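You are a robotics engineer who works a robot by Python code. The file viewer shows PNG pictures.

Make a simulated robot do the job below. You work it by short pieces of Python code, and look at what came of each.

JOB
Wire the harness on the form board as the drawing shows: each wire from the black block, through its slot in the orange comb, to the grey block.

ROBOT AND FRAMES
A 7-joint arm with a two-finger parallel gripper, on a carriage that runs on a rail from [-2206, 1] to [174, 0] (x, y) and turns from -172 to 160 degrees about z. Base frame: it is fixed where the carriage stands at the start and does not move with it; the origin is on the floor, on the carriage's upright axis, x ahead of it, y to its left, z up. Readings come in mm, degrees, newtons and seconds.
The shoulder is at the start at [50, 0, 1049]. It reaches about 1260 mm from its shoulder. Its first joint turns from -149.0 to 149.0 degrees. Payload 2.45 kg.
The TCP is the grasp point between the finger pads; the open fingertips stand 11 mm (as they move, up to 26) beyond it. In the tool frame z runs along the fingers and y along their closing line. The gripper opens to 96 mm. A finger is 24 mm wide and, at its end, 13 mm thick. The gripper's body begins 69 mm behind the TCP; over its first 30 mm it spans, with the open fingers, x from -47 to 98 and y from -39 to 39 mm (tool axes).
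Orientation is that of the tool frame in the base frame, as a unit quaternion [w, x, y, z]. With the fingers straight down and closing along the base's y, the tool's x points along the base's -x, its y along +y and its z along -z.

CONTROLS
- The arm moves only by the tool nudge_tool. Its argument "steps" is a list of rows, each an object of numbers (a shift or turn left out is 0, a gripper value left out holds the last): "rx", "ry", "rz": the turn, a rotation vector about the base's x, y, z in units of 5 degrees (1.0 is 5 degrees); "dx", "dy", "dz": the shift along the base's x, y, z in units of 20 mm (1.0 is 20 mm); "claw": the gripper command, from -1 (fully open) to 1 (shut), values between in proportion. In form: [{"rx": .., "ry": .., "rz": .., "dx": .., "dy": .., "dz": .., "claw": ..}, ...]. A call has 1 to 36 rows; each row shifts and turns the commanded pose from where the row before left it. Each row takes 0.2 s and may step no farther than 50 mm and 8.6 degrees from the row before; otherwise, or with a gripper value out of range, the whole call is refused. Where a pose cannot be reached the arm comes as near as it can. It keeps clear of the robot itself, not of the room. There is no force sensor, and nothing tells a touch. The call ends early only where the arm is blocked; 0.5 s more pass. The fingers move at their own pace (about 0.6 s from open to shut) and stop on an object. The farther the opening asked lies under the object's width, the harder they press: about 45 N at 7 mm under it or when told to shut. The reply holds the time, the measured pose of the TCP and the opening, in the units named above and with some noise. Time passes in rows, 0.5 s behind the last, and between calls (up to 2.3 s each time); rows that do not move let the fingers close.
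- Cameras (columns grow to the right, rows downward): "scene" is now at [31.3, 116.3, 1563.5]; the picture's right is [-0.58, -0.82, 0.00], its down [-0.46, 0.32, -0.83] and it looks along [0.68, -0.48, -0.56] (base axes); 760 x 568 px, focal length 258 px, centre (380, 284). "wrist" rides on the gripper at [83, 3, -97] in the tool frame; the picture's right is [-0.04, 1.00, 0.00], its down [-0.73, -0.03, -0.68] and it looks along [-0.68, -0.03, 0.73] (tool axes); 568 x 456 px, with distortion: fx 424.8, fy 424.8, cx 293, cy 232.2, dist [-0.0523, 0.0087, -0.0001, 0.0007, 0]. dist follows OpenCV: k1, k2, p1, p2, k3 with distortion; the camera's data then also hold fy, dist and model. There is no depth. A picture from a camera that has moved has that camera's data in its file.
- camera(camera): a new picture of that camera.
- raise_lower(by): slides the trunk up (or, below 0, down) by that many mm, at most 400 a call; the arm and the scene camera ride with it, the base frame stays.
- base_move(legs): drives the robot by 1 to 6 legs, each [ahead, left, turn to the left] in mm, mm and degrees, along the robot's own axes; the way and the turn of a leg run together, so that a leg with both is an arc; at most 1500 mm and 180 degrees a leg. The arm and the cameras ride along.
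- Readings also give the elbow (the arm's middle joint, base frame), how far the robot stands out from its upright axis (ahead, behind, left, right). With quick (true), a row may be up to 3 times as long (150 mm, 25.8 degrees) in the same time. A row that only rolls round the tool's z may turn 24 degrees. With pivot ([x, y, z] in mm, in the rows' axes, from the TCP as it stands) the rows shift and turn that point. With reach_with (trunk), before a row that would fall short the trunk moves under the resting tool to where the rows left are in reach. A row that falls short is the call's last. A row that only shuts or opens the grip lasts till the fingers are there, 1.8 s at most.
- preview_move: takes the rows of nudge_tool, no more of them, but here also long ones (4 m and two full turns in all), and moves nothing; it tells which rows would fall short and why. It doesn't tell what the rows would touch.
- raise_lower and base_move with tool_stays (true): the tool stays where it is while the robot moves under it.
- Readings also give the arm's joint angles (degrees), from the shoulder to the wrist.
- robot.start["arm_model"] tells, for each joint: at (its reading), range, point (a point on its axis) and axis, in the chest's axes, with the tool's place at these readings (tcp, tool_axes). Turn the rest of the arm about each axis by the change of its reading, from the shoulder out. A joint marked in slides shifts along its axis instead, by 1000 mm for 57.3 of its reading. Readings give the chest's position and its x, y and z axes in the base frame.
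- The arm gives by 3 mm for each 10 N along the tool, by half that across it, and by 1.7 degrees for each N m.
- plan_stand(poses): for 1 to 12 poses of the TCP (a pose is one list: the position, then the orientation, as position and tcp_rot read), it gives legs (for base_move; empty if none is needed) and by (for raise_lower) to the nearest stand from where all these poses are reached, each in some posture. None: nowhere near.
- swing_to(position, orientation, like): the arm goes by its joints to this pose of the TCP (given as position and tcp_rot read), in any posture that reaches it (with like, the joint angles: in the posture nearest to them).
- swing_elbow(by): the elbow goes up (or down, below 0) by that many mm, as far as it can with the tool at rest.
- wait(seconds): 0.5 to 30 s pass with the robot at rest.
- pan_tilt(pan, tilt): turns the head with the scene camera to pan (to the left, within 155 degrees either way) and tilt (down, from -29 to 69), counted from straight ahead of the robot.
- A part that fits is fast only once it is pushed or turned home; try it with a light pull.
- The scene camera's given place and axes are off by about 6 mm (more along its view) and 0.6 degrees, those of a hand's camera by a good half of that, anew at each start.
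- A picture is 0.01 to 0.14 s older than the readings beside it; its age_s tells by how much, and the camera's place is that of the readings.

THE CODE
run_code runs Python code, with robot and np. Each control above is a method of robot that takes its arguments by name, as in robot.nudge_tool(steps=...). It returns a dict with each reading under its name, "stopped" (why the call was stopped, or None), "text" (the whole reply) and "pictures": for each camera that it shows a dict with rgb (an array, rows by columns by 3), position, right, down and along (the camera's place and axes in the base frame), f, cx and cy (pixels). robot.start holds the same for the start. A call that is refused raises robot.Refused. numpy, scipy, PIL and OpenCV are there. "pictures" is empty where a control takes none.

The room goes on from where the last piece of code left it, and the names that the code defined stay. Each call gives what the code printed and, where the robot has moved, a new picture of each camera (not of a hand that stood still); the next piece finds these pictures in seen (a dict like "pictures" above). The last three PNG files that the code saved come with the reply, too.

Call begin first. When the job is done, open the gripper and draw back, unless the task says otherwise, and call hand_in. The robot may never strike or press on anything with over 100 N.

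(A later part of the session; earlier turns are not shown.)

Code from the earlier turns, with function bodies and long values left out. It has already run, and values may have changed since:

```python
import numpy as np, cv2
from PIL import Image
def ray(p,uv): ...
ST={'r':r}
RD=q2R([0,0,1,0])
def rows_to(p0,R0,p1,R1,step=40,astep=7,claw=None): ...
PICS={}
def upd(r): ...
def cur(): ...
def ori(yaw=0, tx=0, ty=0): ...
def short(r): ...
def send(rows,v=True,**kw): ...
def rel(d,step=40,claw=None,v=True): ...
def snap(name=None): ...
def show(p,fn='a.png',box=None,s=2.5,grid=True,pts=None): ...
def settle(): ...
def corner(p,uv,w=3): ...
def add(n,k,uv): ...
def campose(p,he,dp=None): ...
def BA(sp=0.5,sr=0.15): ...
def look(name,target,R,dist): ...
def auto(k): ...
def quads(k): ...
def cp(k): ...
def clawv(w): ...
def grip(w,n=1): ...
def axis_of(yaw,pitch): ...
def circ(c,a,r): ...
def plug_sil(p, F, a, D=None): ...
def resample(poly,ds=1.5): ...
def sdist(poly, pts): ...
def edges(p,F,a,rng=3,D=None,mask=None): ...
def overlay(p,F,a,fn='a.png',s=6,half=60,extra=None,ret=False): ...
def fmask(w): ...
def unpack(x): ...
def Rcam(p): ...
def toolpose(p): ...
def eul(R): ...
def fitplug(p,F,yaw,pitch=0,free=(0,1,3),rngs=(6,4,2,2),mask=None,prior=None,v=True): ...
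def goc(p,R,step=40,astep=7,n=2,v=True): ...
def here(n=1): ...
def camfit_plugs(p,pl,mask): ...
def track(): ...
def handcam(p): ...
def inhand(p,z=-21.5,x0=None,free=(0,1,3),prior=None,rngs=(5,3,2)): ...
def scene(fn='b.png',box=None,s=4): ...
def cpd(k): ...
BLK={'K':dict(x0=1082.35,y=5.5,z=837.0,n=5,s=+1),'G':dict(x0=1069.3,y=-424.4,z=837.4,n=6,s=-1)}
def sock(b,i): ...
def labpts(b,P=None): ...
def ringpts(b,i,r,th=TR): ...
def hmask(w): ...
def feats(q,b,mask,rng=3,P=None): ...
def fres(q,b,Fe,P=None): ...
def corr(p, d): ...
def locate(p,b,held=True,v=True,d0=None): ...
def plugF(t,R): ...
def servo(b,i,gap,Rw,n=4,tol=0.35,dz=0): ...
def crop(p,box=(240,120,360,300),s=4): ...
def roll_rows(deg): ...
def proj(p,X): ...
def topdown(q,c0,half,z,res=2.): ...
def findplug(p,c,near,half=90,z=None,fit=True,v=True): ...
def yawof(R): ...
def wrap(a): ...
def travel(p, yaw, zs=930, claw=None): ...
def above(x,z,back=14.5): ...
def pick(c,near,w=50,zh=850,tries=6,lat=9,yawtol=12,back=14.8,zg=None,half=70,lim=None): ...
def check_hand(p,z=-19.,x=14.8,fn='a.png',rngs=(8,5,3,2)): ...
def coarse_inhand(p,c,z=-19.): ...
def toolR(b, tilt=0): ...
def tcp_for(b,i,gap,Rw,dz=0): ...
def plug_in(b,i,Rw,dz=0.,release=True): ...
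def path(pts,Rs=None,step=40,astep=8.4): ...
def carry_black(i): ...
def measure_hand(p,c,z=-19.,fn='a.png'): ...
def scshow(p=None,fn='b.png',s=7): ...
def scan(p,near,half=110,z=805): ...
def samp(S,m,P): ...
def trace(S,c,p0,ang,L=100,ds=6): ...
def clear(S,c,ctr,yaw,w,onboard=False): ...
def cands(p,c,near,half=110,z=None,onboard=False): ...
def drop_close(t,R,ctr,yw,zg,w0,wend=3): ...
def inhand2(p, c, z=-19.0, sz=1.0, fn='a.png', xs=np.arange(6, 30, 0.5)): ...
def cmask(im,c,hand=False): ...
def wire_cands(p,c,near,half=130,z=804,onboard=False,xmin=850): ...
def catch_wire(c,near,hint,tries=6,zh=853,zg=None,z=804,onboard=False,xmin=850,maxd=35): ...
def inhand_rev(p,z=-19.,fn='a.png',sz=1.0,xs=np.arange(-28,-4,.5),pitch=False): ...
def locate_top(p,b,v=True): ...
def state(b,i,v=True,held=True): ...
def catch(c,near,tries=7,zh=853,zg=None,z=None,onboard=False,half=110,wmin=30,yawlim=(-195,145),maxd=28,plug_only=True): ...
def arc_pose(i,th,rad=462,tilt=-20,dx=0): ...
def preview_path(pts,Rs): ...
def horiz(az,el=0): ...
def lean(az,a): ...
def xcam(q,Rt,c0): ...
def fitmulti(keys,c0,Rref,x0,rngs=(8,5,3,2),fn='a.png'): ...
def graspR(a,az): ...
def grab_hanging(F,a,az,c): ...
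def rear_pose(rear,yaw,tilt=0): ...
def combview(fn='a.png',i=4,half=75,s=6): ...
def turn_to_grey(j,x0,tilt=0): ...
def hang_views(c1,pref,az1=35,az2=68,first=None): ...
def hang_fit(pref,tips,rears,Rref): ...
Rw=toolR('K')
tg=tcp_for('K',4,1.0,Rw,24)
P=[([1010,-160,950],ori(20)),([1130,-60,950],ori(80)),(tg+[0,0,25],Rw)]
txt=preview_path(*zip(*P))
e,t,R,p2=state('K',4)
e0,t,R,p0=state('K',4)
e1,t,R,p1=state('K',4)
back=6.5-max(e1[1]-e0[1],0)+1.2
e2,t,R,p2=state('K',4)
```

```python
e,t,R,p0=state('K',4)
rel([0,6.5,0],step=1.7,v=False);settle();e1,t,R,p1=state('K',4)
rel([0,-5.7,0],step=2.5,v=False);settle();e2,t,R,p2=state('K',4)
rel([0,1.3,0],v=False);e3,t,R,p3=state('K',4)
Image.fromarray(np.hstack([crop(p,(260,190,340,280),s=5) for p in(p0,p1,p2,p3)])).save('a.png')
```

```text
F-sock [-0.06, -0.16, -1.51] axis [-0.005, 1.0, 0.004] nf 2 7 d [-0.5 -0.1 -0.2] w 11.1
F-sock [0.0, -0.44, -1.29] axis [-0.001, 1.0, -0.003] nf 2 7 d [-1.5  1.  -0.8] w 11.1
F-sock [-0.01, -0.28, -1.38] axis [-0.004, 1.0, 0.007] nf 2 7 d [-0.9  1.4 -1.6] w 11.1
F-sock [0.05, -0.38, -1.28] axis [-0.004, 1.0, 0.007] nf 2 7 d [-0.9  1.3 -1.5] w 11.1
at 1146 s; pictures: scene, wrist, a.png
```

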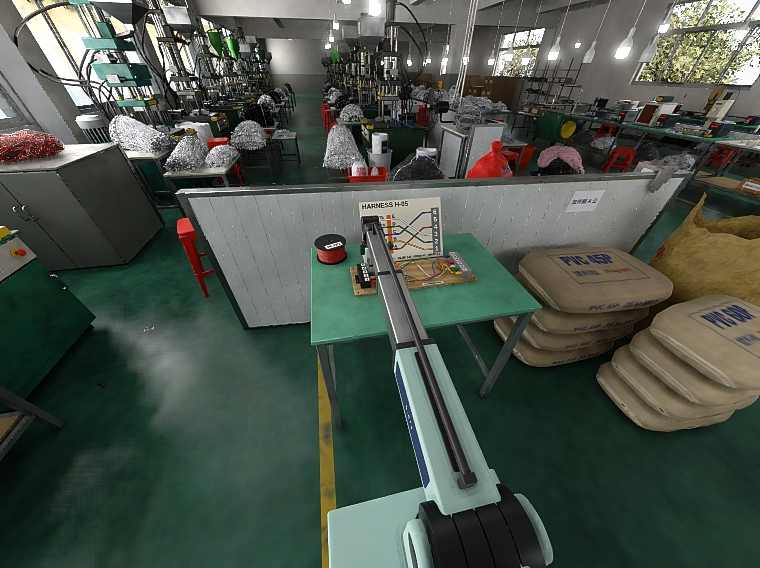

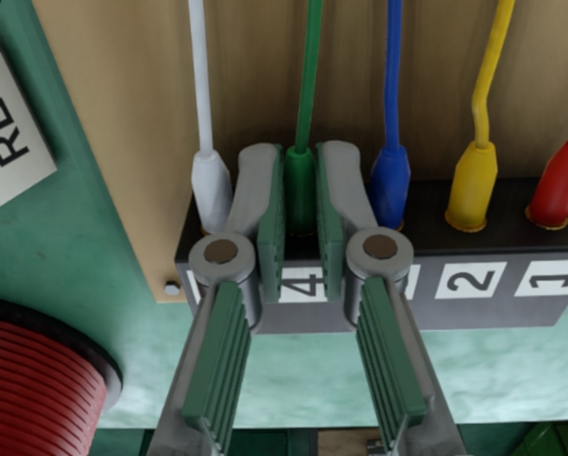

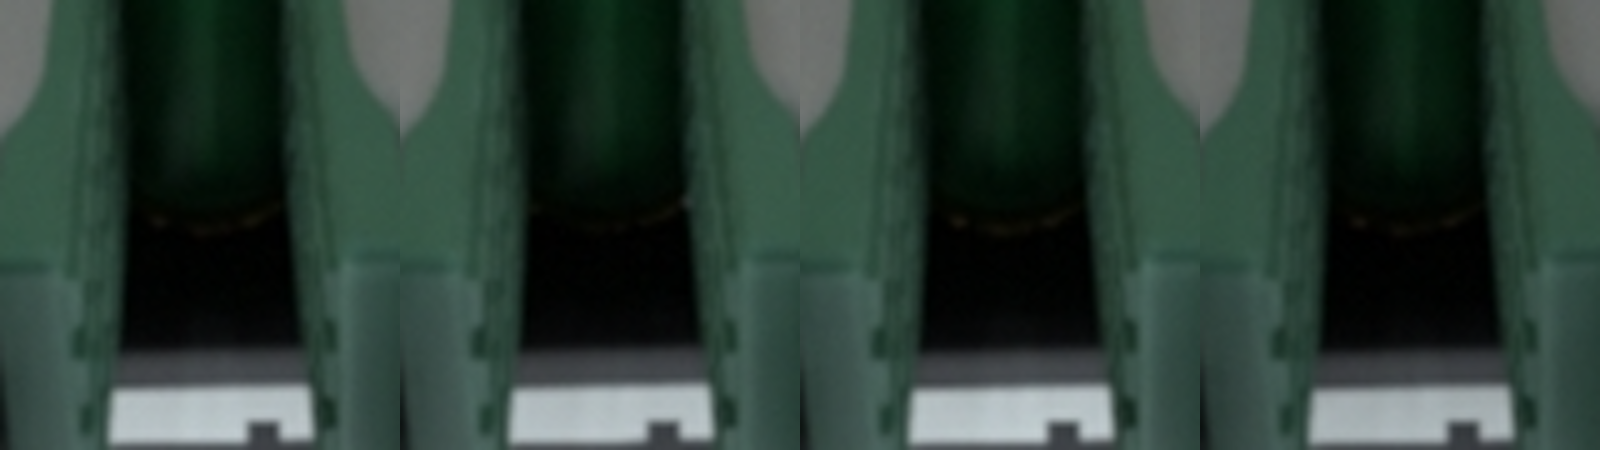

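```python
send([dict(claw=clawv(16.0)),dict(dy=0.)]+rows_to([0,0,0],RD,[0,0,16],RD,6)+rows_to([0,0,0],RD,[-10,-15,50],RD,25),v=False)
send([dict(claw=-1.0)],v=False)
P=[([1135,35,925],ori(90,tx=-25,ty=-3))]
txt=preview_path(*zip(*P));print(txt)
if 'every row' in txt:
    path(*zip(*P),step=20);settle();p=snap('ik2');show(p,'a.png',box=(100,0,500,200),s=4.4)
    t,R,q,d,Fe=locate_top(p,'K',v=True)
    for i in range(1,6):
        x=fitplug(q,sock('K',i),90,0,free=(0,1,3),prior=[2,3,1,3,3],rngs=(4,2,2),v=False)
        print(i,np.round(x[:3]-sock('K',i),2).tolist(),round(x[3],1))
```

```text
every row is in reach
pos [1134.6, 35.4, 925.3] q [-0.135, -0.687, 0.693, -0.173] w 96.0 j [-8.0, 94.7, 13.0, 13.0, -25.4, -94.8, -83.6] stopped None
loc [-0.08, -0.88, -0.56, -0.03, -0.01, -0.08] corners 20 rms 0.59
1 [0.64, -0.44, 0.0] 88.6
2 [0.29, -1.06, 0.0] 92.5
3 [-0.2, -0.77, 0.0] 88.5
4 [-0.14, -0.73, 0.0] 89.5
5 [0.16, -1.13, 0.0] 92.7
at 1151 s; pictures: scene, wrist, a.png
```

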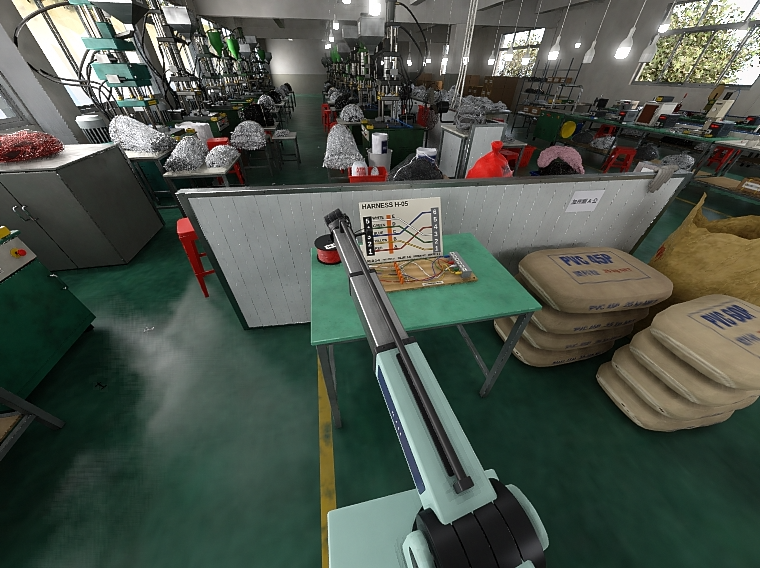

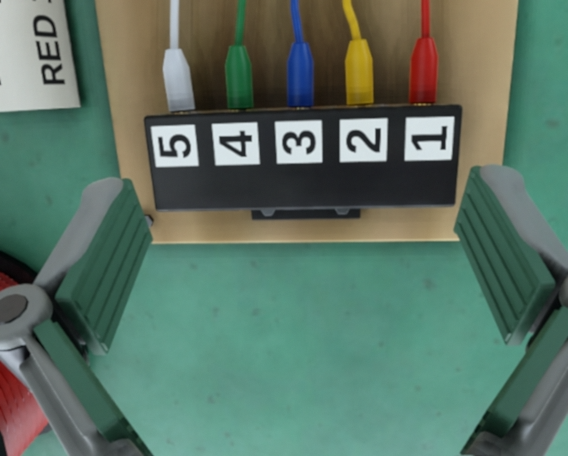

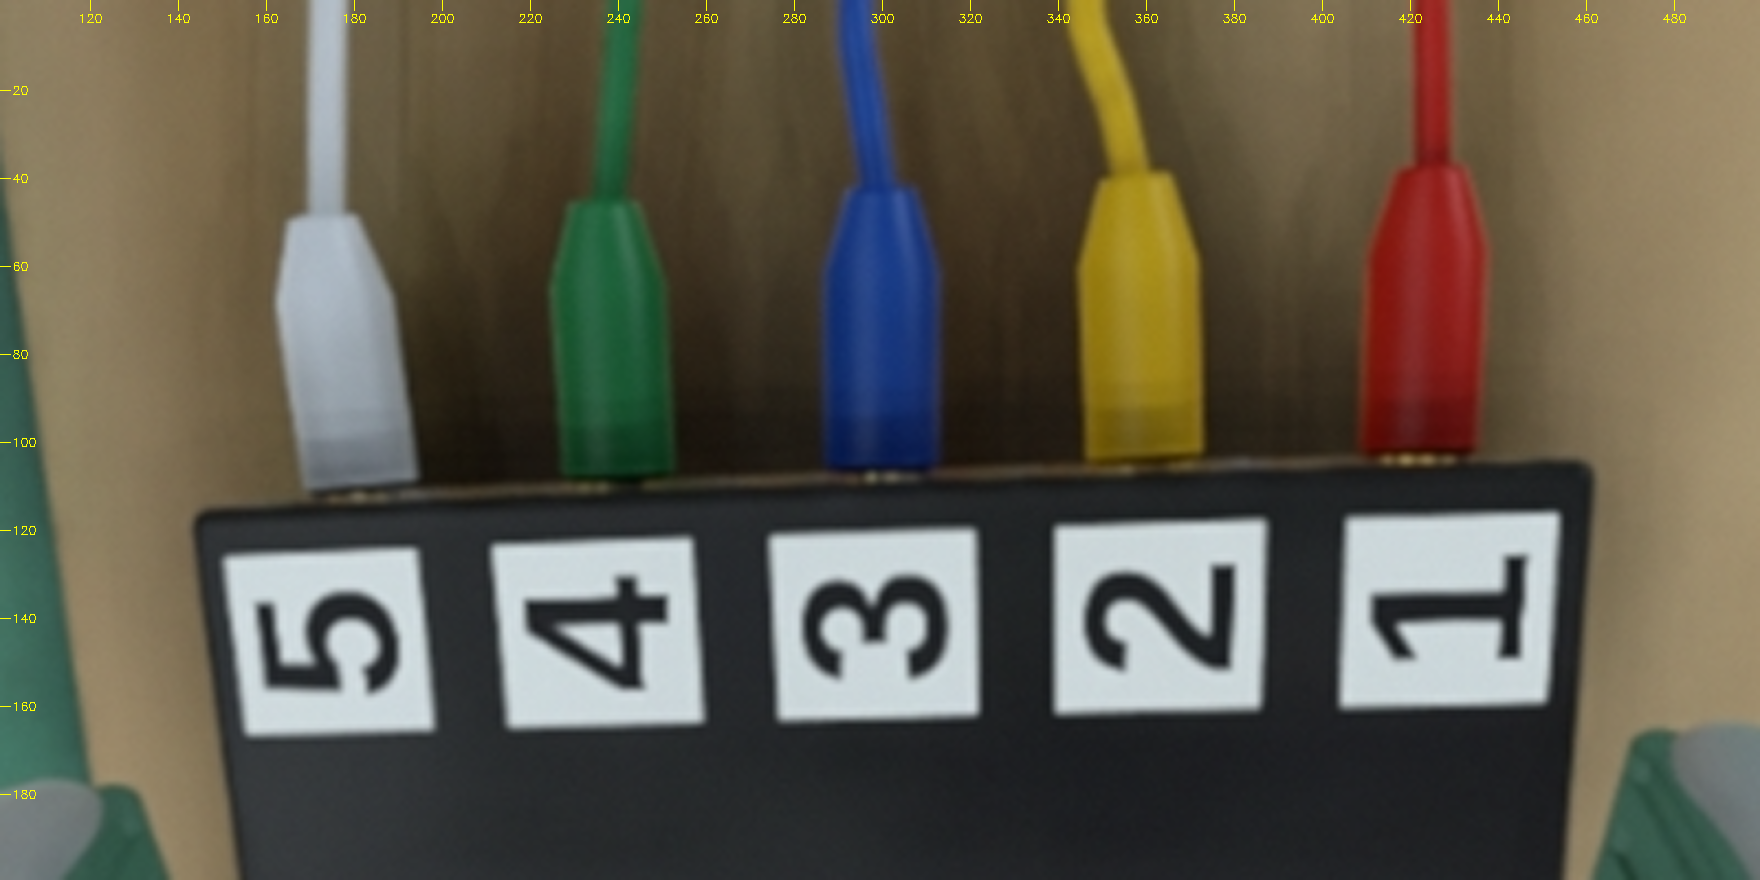

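```python
for k,b,ids in(('ik','K',[1,2,3,4,5]),('ig','G',[1,2,3,4,6])):
    p=PICS[k];t,R,q,d,Fe=locate_top(p,b,v=False)
    print(k,[(i,)+tuple(np.round(fitplug(q,sock(b,i),90*BLK[b]['s'],0,free=(0,1,3),prior=[2,3,1,3,3],rngs=(4,2,2),v=False)[[1,3]]-[sock(b,i)[1],0],2).tolist()) for i in ids])
q=cp('ic2')
def onx(q,uv,x):
    o,d=ray(q,uv);return o+d*(x-o[0])/d[0]
for n,x,uvs in(('white',1195,[(394,404),(370,394),(340,382),(310,370)]),('blue',1140,[(435,367),(410,362),(380,349),(340,335)]),('yellow',1113,[(458,345),(432,346),(400,335),(360,318)])):
    print(n,[np.round(onx(q,u,x)).tolist() for u in uvs])
```

```text
ik [(1, -0.37, 88.65), (2, -0.03, 92.3), (3, -0.76, 89.75), (4, -0.93, 91.87), (5, -1.08, 90.33)]
ig [(1, 0.85, -89.98), (2, 0.21, -90.28), (3, 1.12, -88.87), (4, 0.33, -90.72), (6, 0.34, -90.75)]
white [[1195.0, -25.0, 838.0], [1195.0, -44.0, 833.0], [1195.0, -66.0, 827.0], [1195.0, -89.0, 821.0]]
blue [[1140.0, -24.0, 838.0], [1140.0, -42.0, 837.0], [1140.0, -62.0, 831.0], [1140.0, -89.0, 826.0]]
yellow [[1113.0, -25.0, 838.0], [1113.0, -44.0, 842.0], [1113.0, -64.0, 839.0], [1113.0, -88.0, 832.0]]
at 1151 s; pictures: none, as the robot has not moved
```

```python
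Rw=ori(90)
P=[([1150,-30,945],ori(90,tx=-5)),([1195,-52,900],Rw)]
txt=preview_path(*zip(*P));print(txt)
if 'every row' in txt:
    path(*zip(*P[:1]),step=20);send([dict(claw=clawv(13))],v=False);path(*zip(*P[1:]),step=15)
    e,t,R,p=servo('K',5,42,Rw,n=3,tol=.8,dz=12)
    show(p,'a.png',box=(150,0,450,330),s=3)
```

```text
every row is in reach
pos [1150.5, -30.3, 946.8] q [0.031, 0.707, -0.706, 0.031] w 96.0 j [0.7, 97.1, 13.6, 13.6, -5.1, -97.0, -91.4] stopped None
pos [1195.5, -51.9, 899.9] q [0.003, 0.708, -0.707, -0.001] w 13.1 j [3.0, 94.0, 14.9, 14.9, -0.2, -94.3, -93.1] stopped None
F-sock [-0.08, -41.14, 42.13] axis [0.0, 1.0, -0.002] nf 3 9 d [ 0.6  0.2 -0.6] w 13.1
F-sock [0.09, -42.3, 12.07] axis [-0.001, 1.0, -0.003] nf 3 10 d [ 0.   1.1 -1.6] w 13.1
at 1156 s; pictures: scene, wrist, a.png
```

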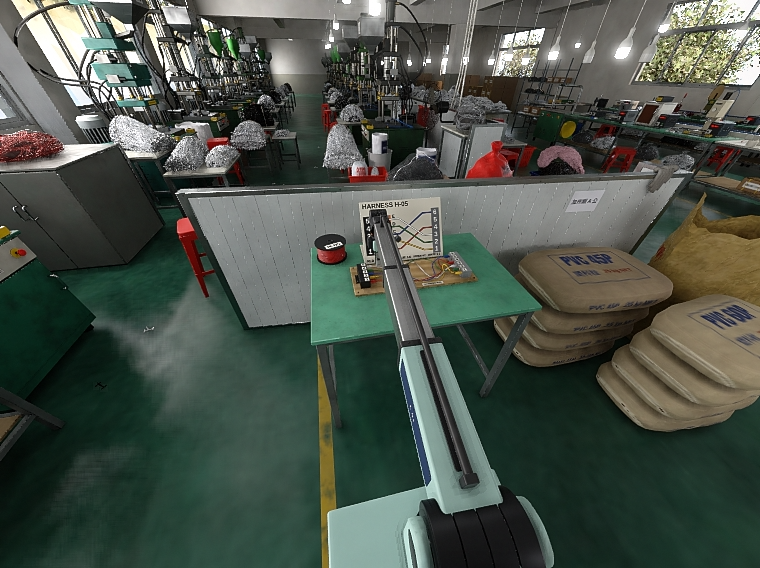

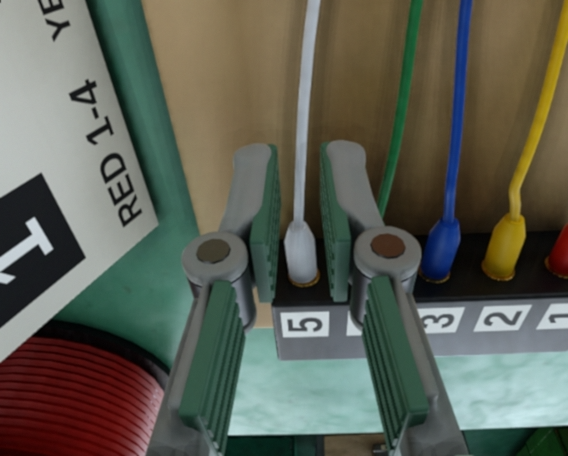

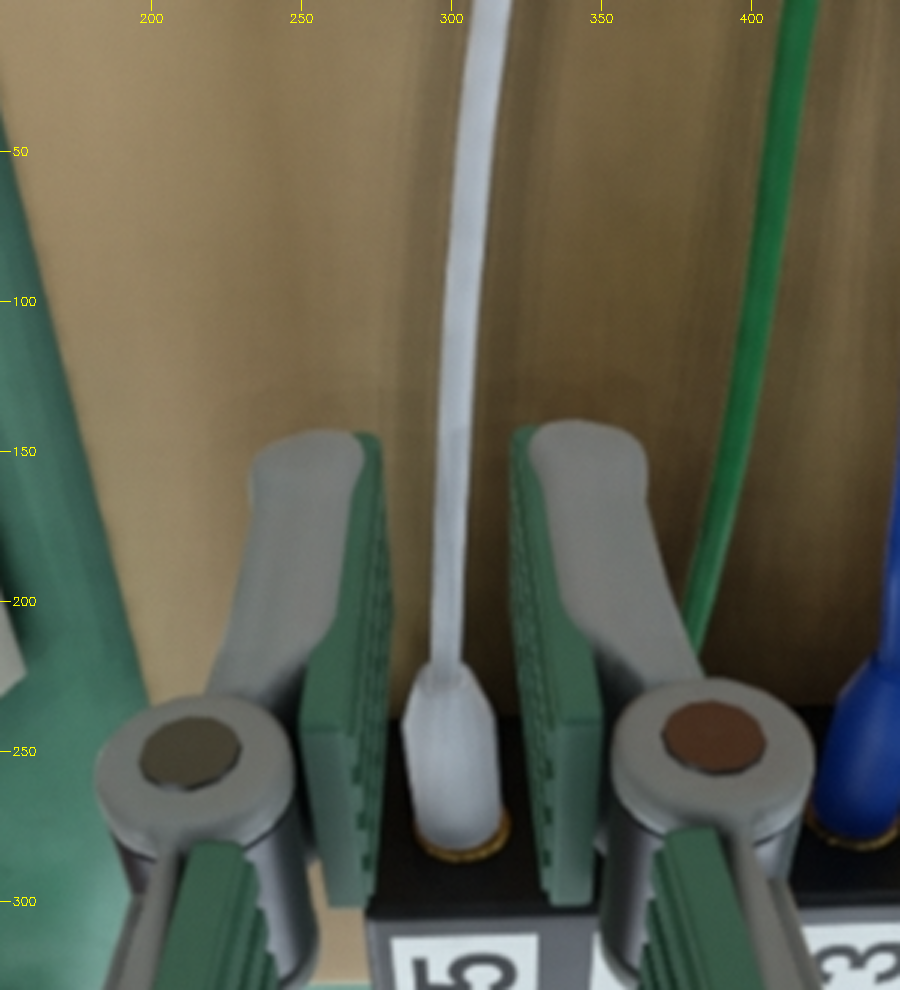

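```python
rel([0.3,0,-19.5],step=5,v=False);e,t,R,p0=state('K',5)
send([dict(claw=clawv(7)),dict(claw=clawv(0)),dict(claw=clawv(0))],v=False)
e0,t,R,p1=state('K',5)
for k in range(3):
    rel([0,-.8,-.15],v=False);settle();e1,t,R,p2=state('K',5);print('cmd',-.8*(k+1),'moved',round(e1[1]-e0[1],2))
    if .8*(k+1)+(e1[1]-e0[1])>1.2: break
rel([0,.8*(k+1)+(e1[1]-e0[1]),0],v=False)
send([dict(claw=clawv(13)),dict(dy=0.)],v=False);e,t,R,p3=state('K',5)
Image.fromarray(np.hstack([crop(p,(240,120,360,380),s=3.5) for p in(p0,p1,p2,p3)])).save('a.png')
```

```text
F-sock [0.1, -41.96, -8.26] axis [-0.001, 1.0, -0.002] nf 2 12 d [-0.2  1.  -0.1] w 13.1
F-sock [0.01, -41.81, -8.4] axis [-0.001, 1.0, -0.001] nf 2 9 d [-0.1  1.1 -0.2] w 1.6
F-sock [-0.14, -42.31, -8.23] axis [-0.001, 1.0, -0.001] nf 2 9 d [-0.2  1.  -0.2] w 1.6
cmd -0.8 moved -0.5
F-sock [0.65, -42.7, -7.97] axis [-0.002, 1.0, -0.001] nf 2 9 d [-0.8  0.6 -0.8] w 1.6
cmd -1.6 moved -0.88
F-sock [0.18, -42.95, -7.82] axis [-0.002, 1.0, 0.0] nf 2 9 d [-0.9  0.8 -0.9] w 1.6
cmd -2.4000000000000004 moved -1.14
F-sock [0.2, -43.1, -8.6] axis [-0.002, 1.0, -0.002] nf 3 12 d [ 0.9  1.1 -0.4] w 12.5
at 1164 s; pictures: scene, wrist, a.png
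```

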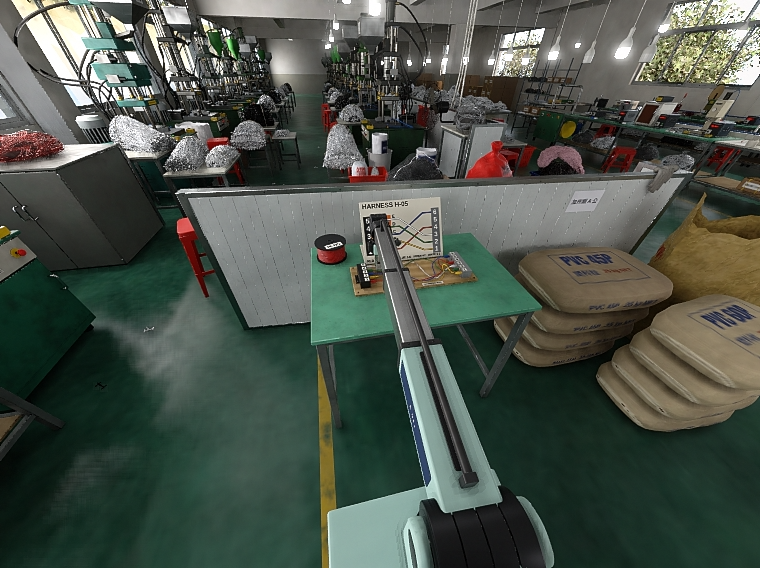

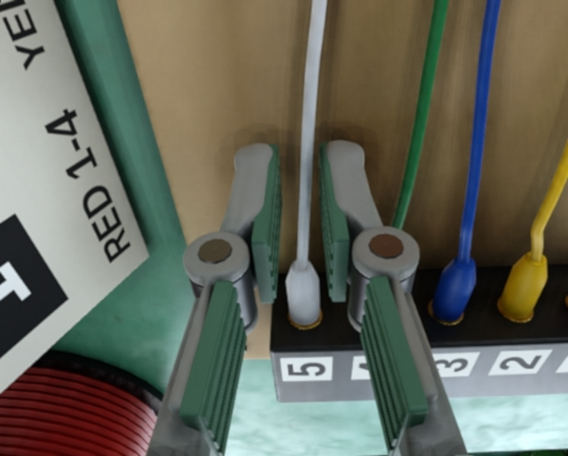

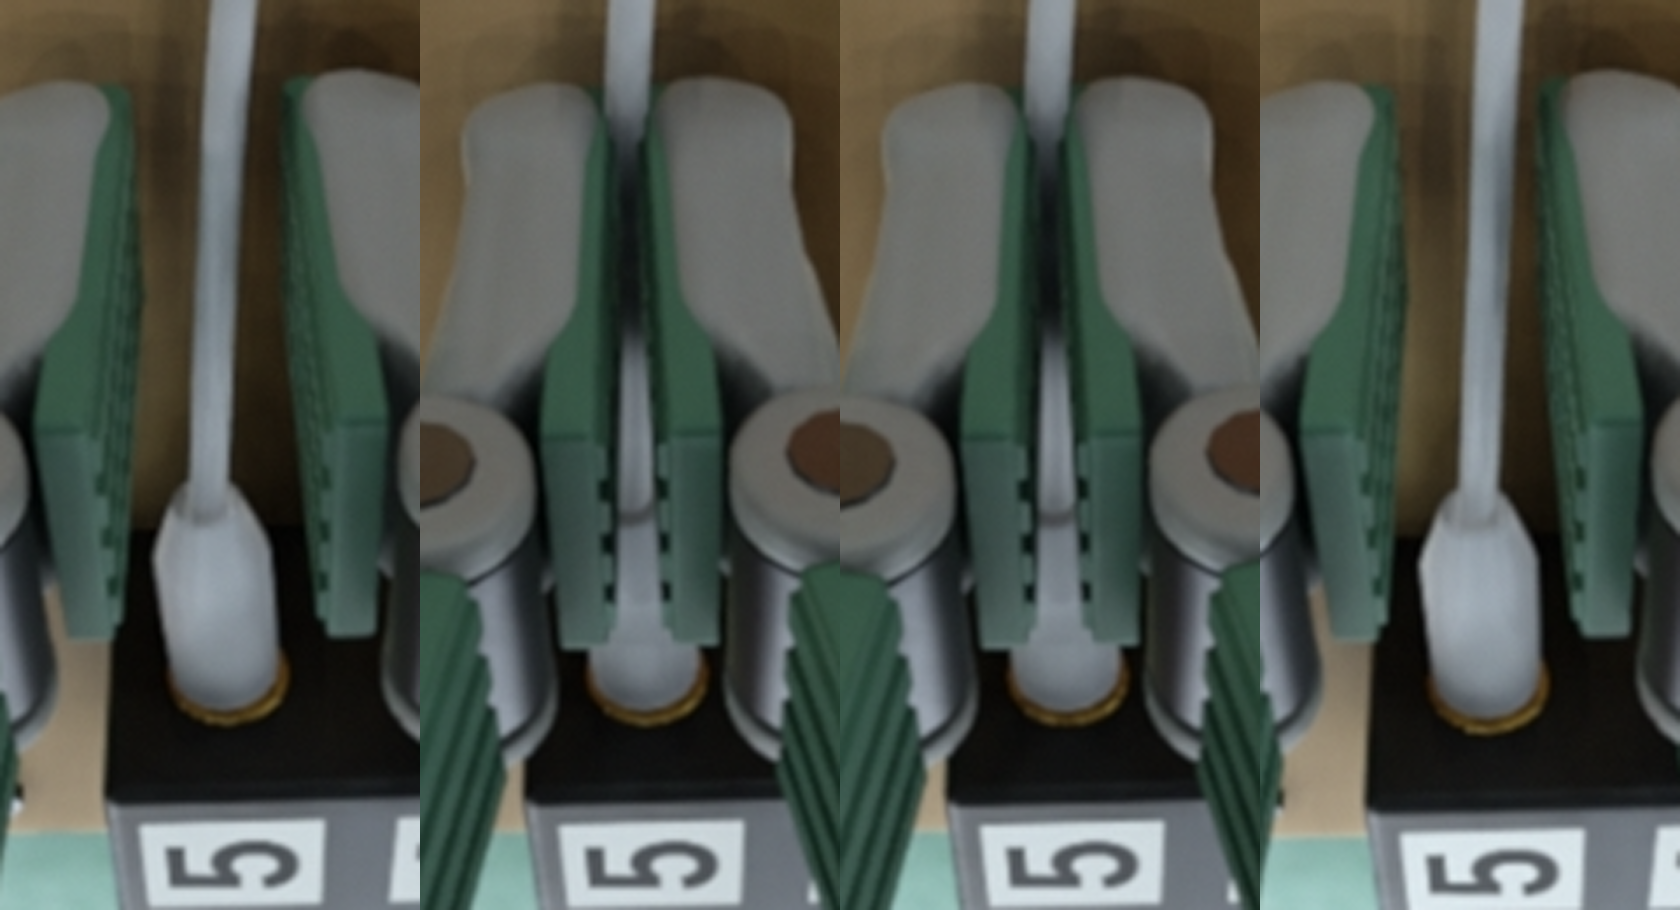

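```python
rel([0,0,30],step=8,v=False);rel([-20,0,50],step=25,v=False);send([dict(claw=-1.0)],v=False)
P=[([1135,35,925],ori(90,tx=-25,ty=-3))]
txt=preview_path(*zip(*P));print(txt)
if 'every row' in txt:
    path(*zip(*P),step=20);settle();p=snap('ik3');show(p,'a.png',box=(100,0,500,200),s=4.4)
P=[([1120,-20,975],ori(90)),([1135,-200,915],ori(90,ty=-3))]
txt=preview_path(*zip(*P));print(txt)
if 'every row' in txt:
    path(*zip(*P),step=25);settle();p=snap('ic3');show(p,'b.png',s=2.5)
P=[([1080,-200,990],ori(60)),([1010,-210,1130],ori(0))]
txt=preview_path(*zip(*P));print(txt)
if 'every row' in txt:
    path(*zip(*P),step=30);settle();p=snap('all');Image.fromarray(cv2.resize(p['rgb'][::-1,::-1].copy(),None,fx=2.8,fy=2.8,interpolation=cv2.INTER_CUBIC)).save('c.png')
```

```text
every row is in reach
pos [1133.4, 35.1, 923.6] q [-0.133, -0.686, 0.695, -0.171] w 95.9 j [-8.0, 94.6, 13.0, 13.0, -25.1, -94.7, -83.4] stopped None
every row is in reach
pos [1135.2, -198.5, 915.8] q [0.017, -0.705, 0.708, -0.019] w 95.9 j [12.4, 95.3, 13.4, 13.4, 0.4, -92.4, -102.1] stopped None
every row is in reach
pos [1010.3, -210.4, 1129.3] q [0.002, -0.002, 1.0, 0.0] w 95.9 j [15.0, 110.2, 11.7, 11.7, -0.1, -109.9, -15.3] stopped None
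at 1176 s; pictures: scene, wrist, a.png, b.png, c.png
```

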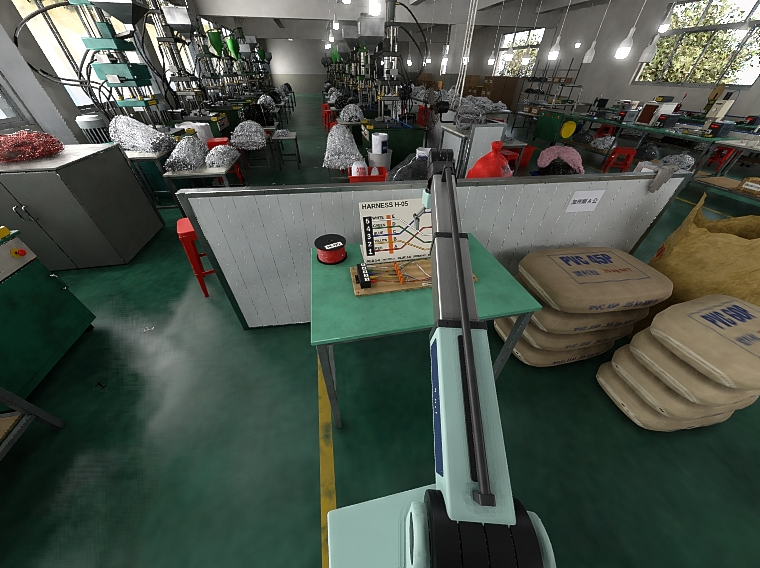

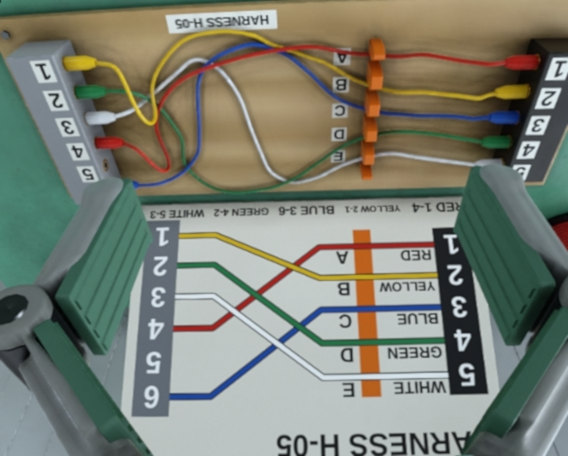

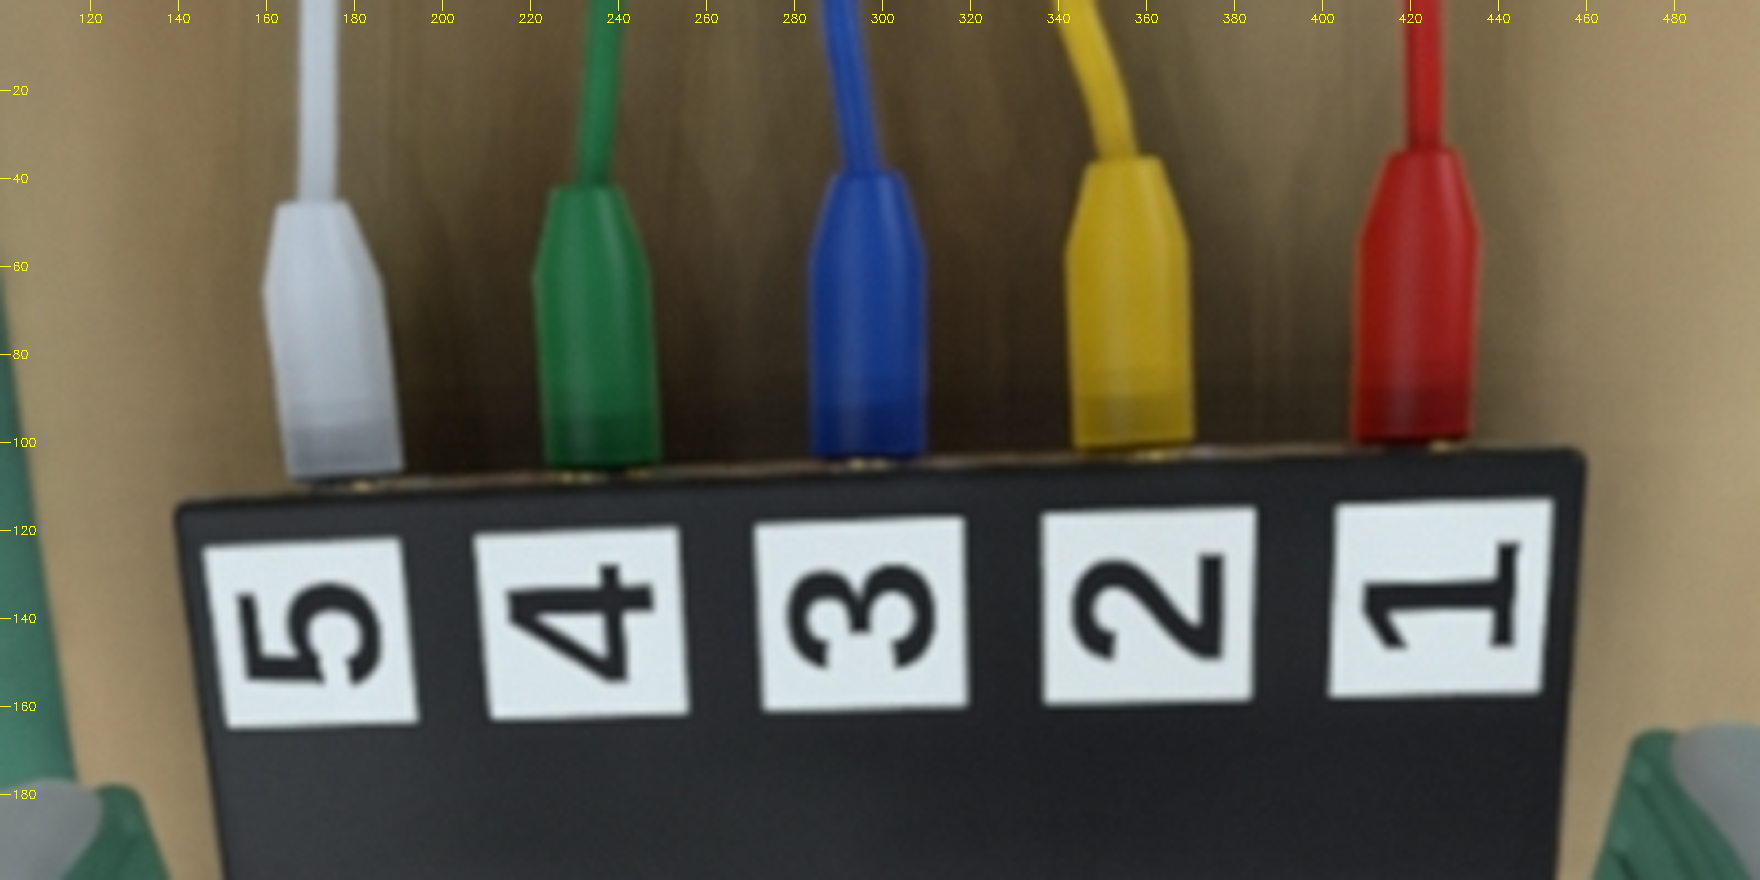

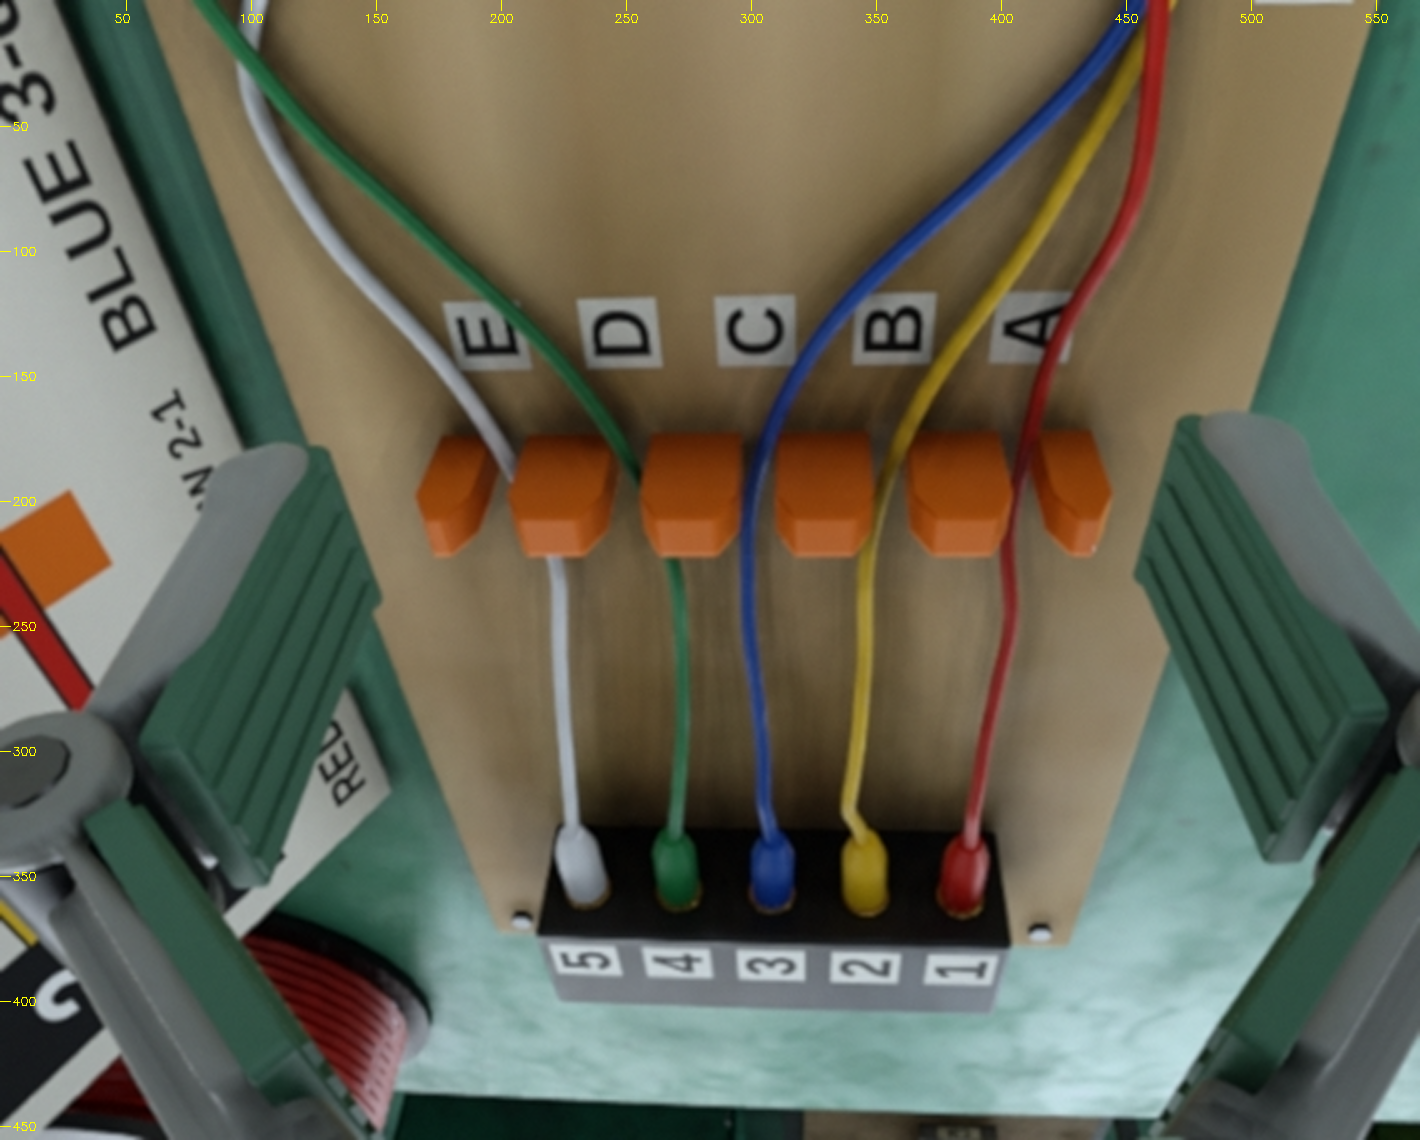

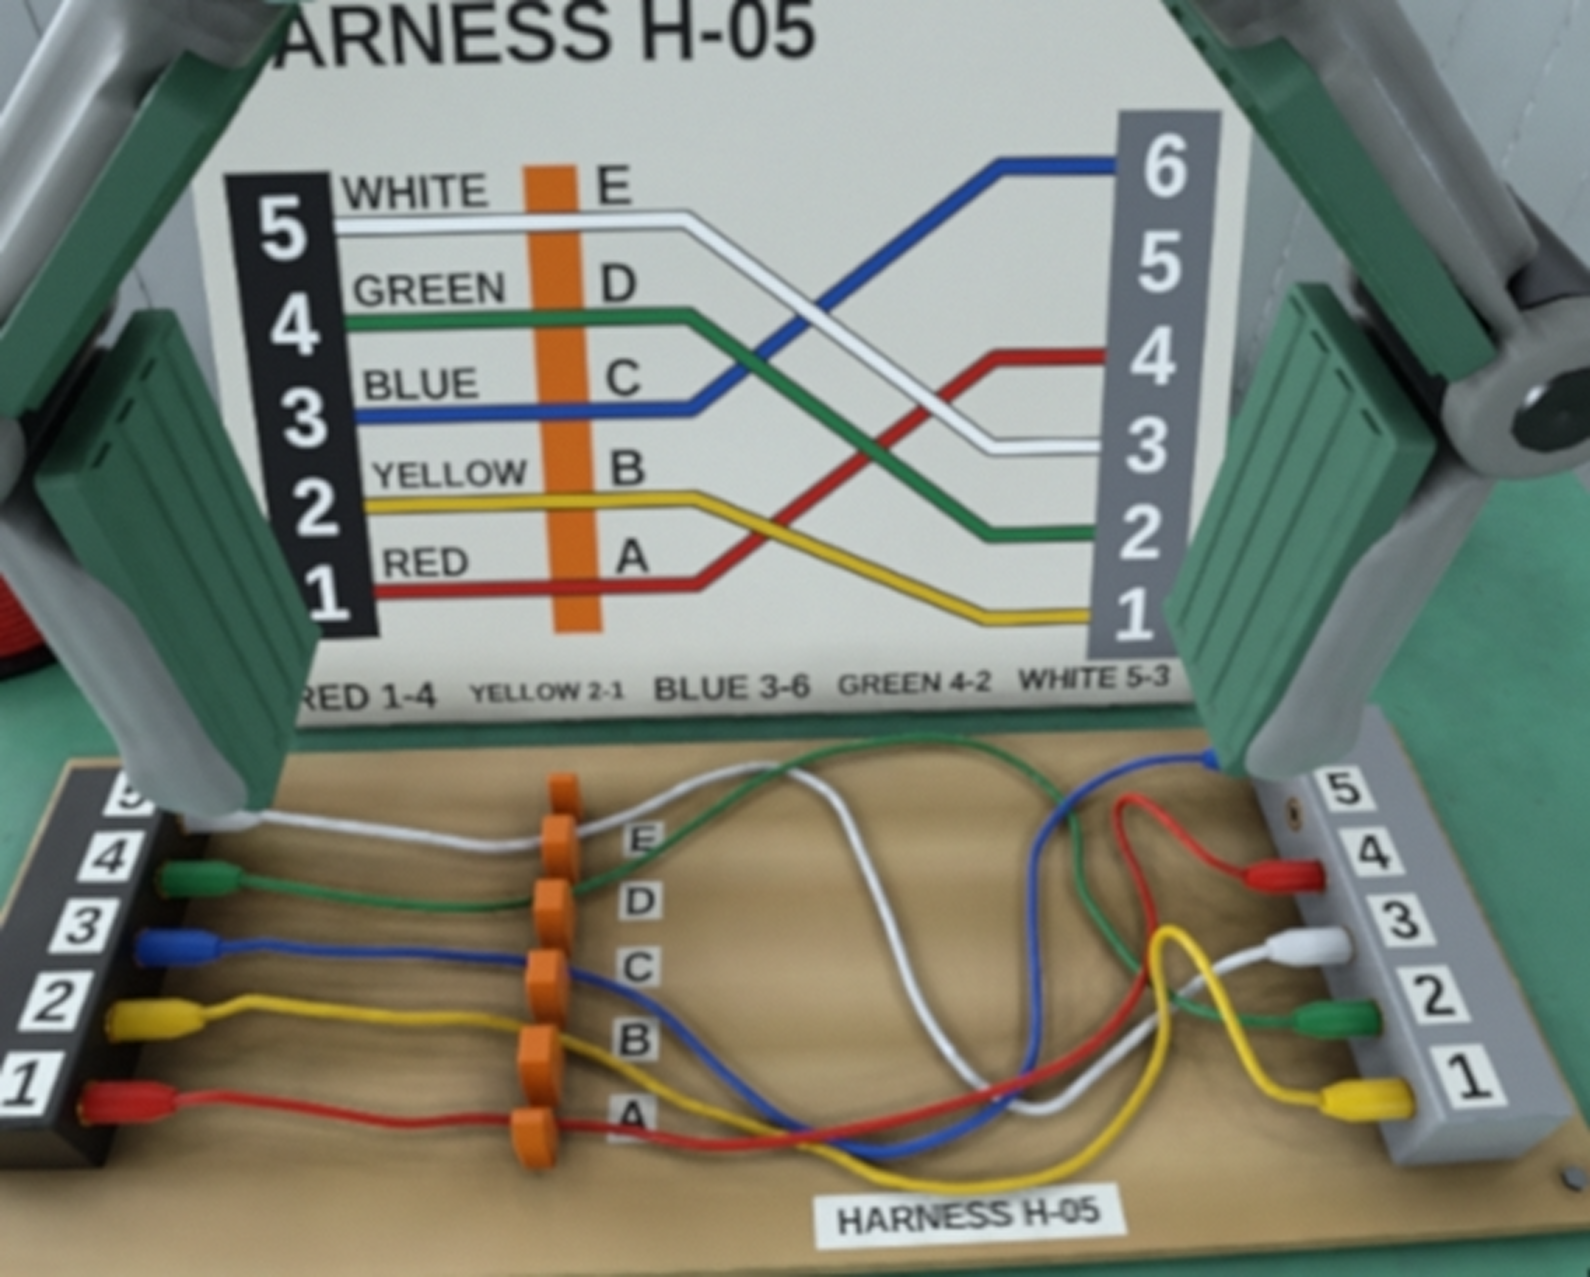

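```python
P=[([760,-400,1130],ori(0))]
txt=preview_path(*zip(*P));print(txt)
if 'every row' in txt: path(*zip(*P),step=35)
s0=robot.camera(camera='scene')['pictures']['scene']
upd(robot.wait(seconds=10))
s1=robot.camera(camera='scene')['pictures']['scene'];scshow(s0,'a.png');scshow(s1,'b.png');short(ST['r'])
```

```text
every row is in reach
pos [759.3, -398.8, 1132.5] q [-0.001, 0.001, 1.0, 0.002] w 95.9 j [36.6, 114.2, 7.9, 7.9, 0.0, -114.3, -36.5] stopped None
pos [759.4, -399.2, 1132.4] q [-0.001, 0.001, 1.0, 0.001] w 95.9 j [36.6, 114.2, 7.9, 7.9, -0.1, -114.3, -36.5] stopped None
at 1189 s; pictures: scene, wrist, a.png, b.png
```

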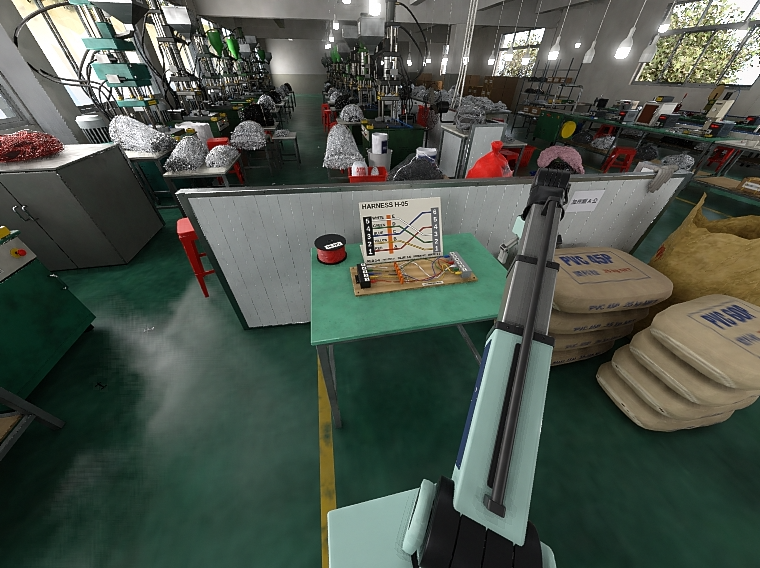

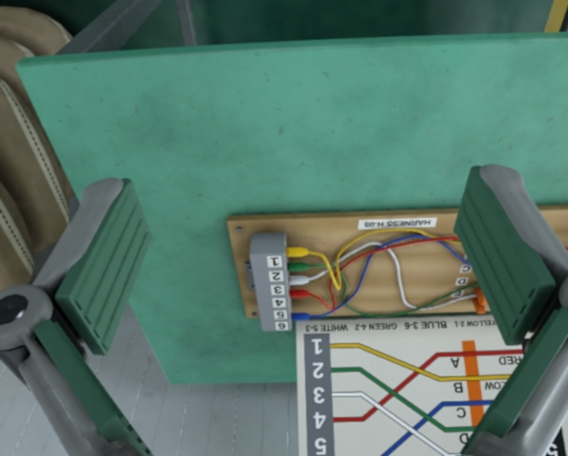

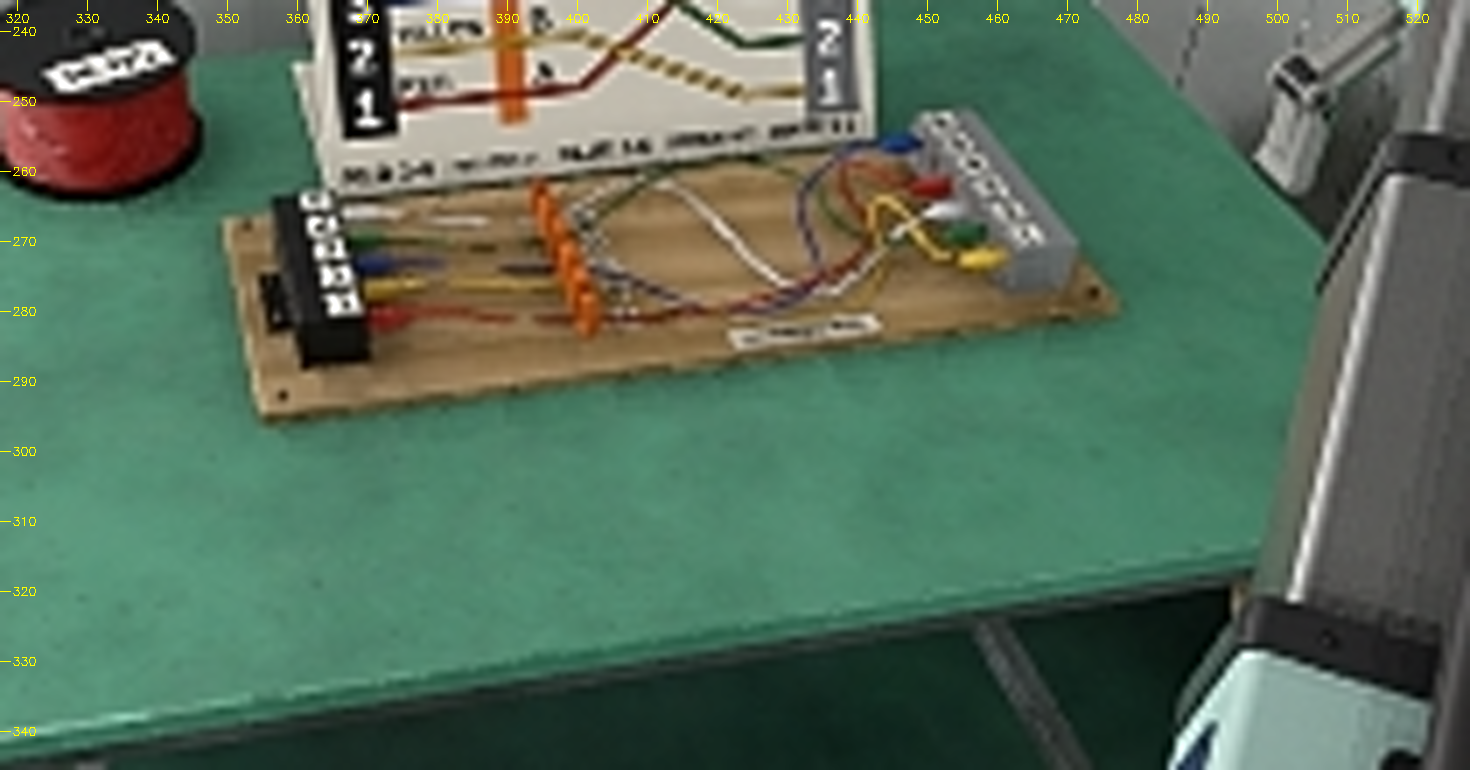

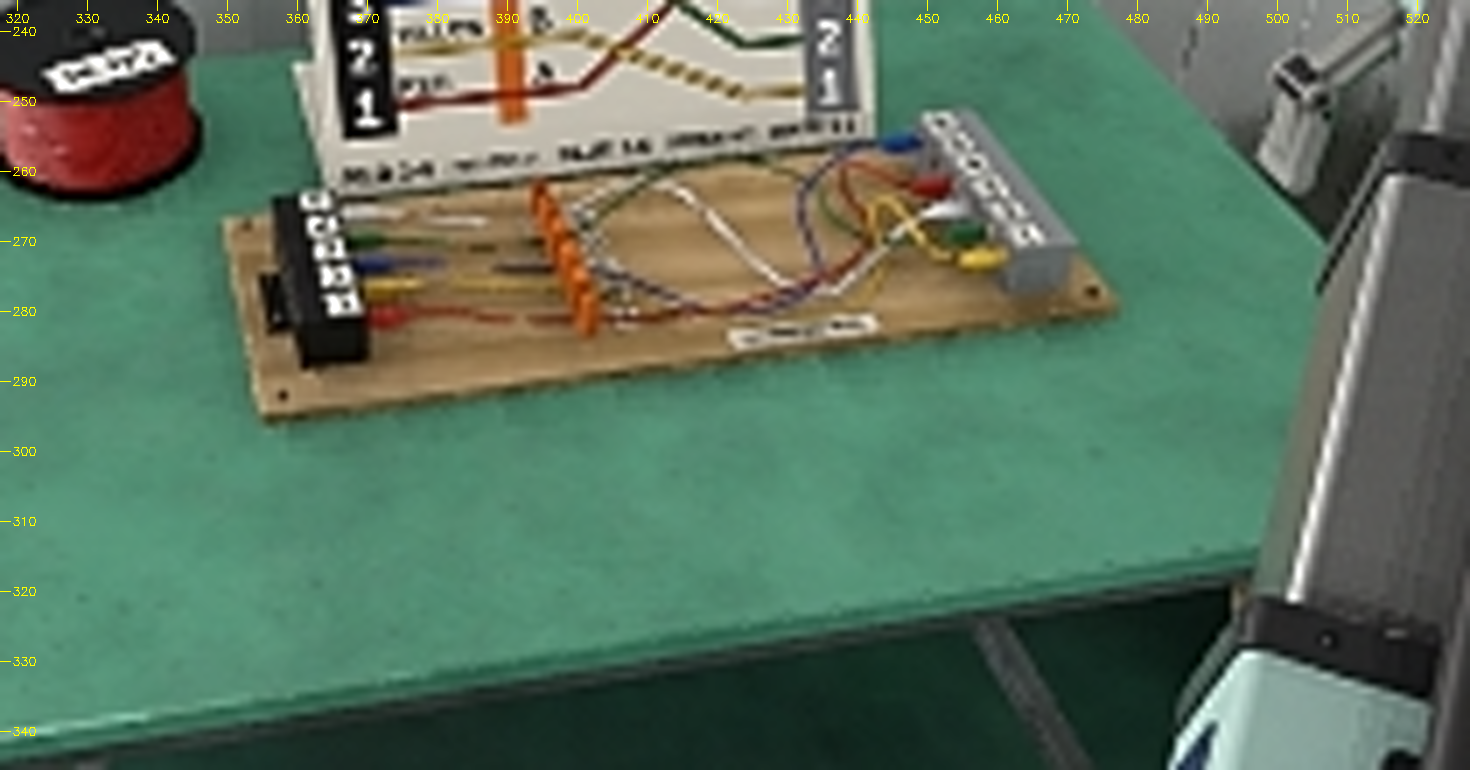

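Request:
hand_in()

```text
Handed in.
```

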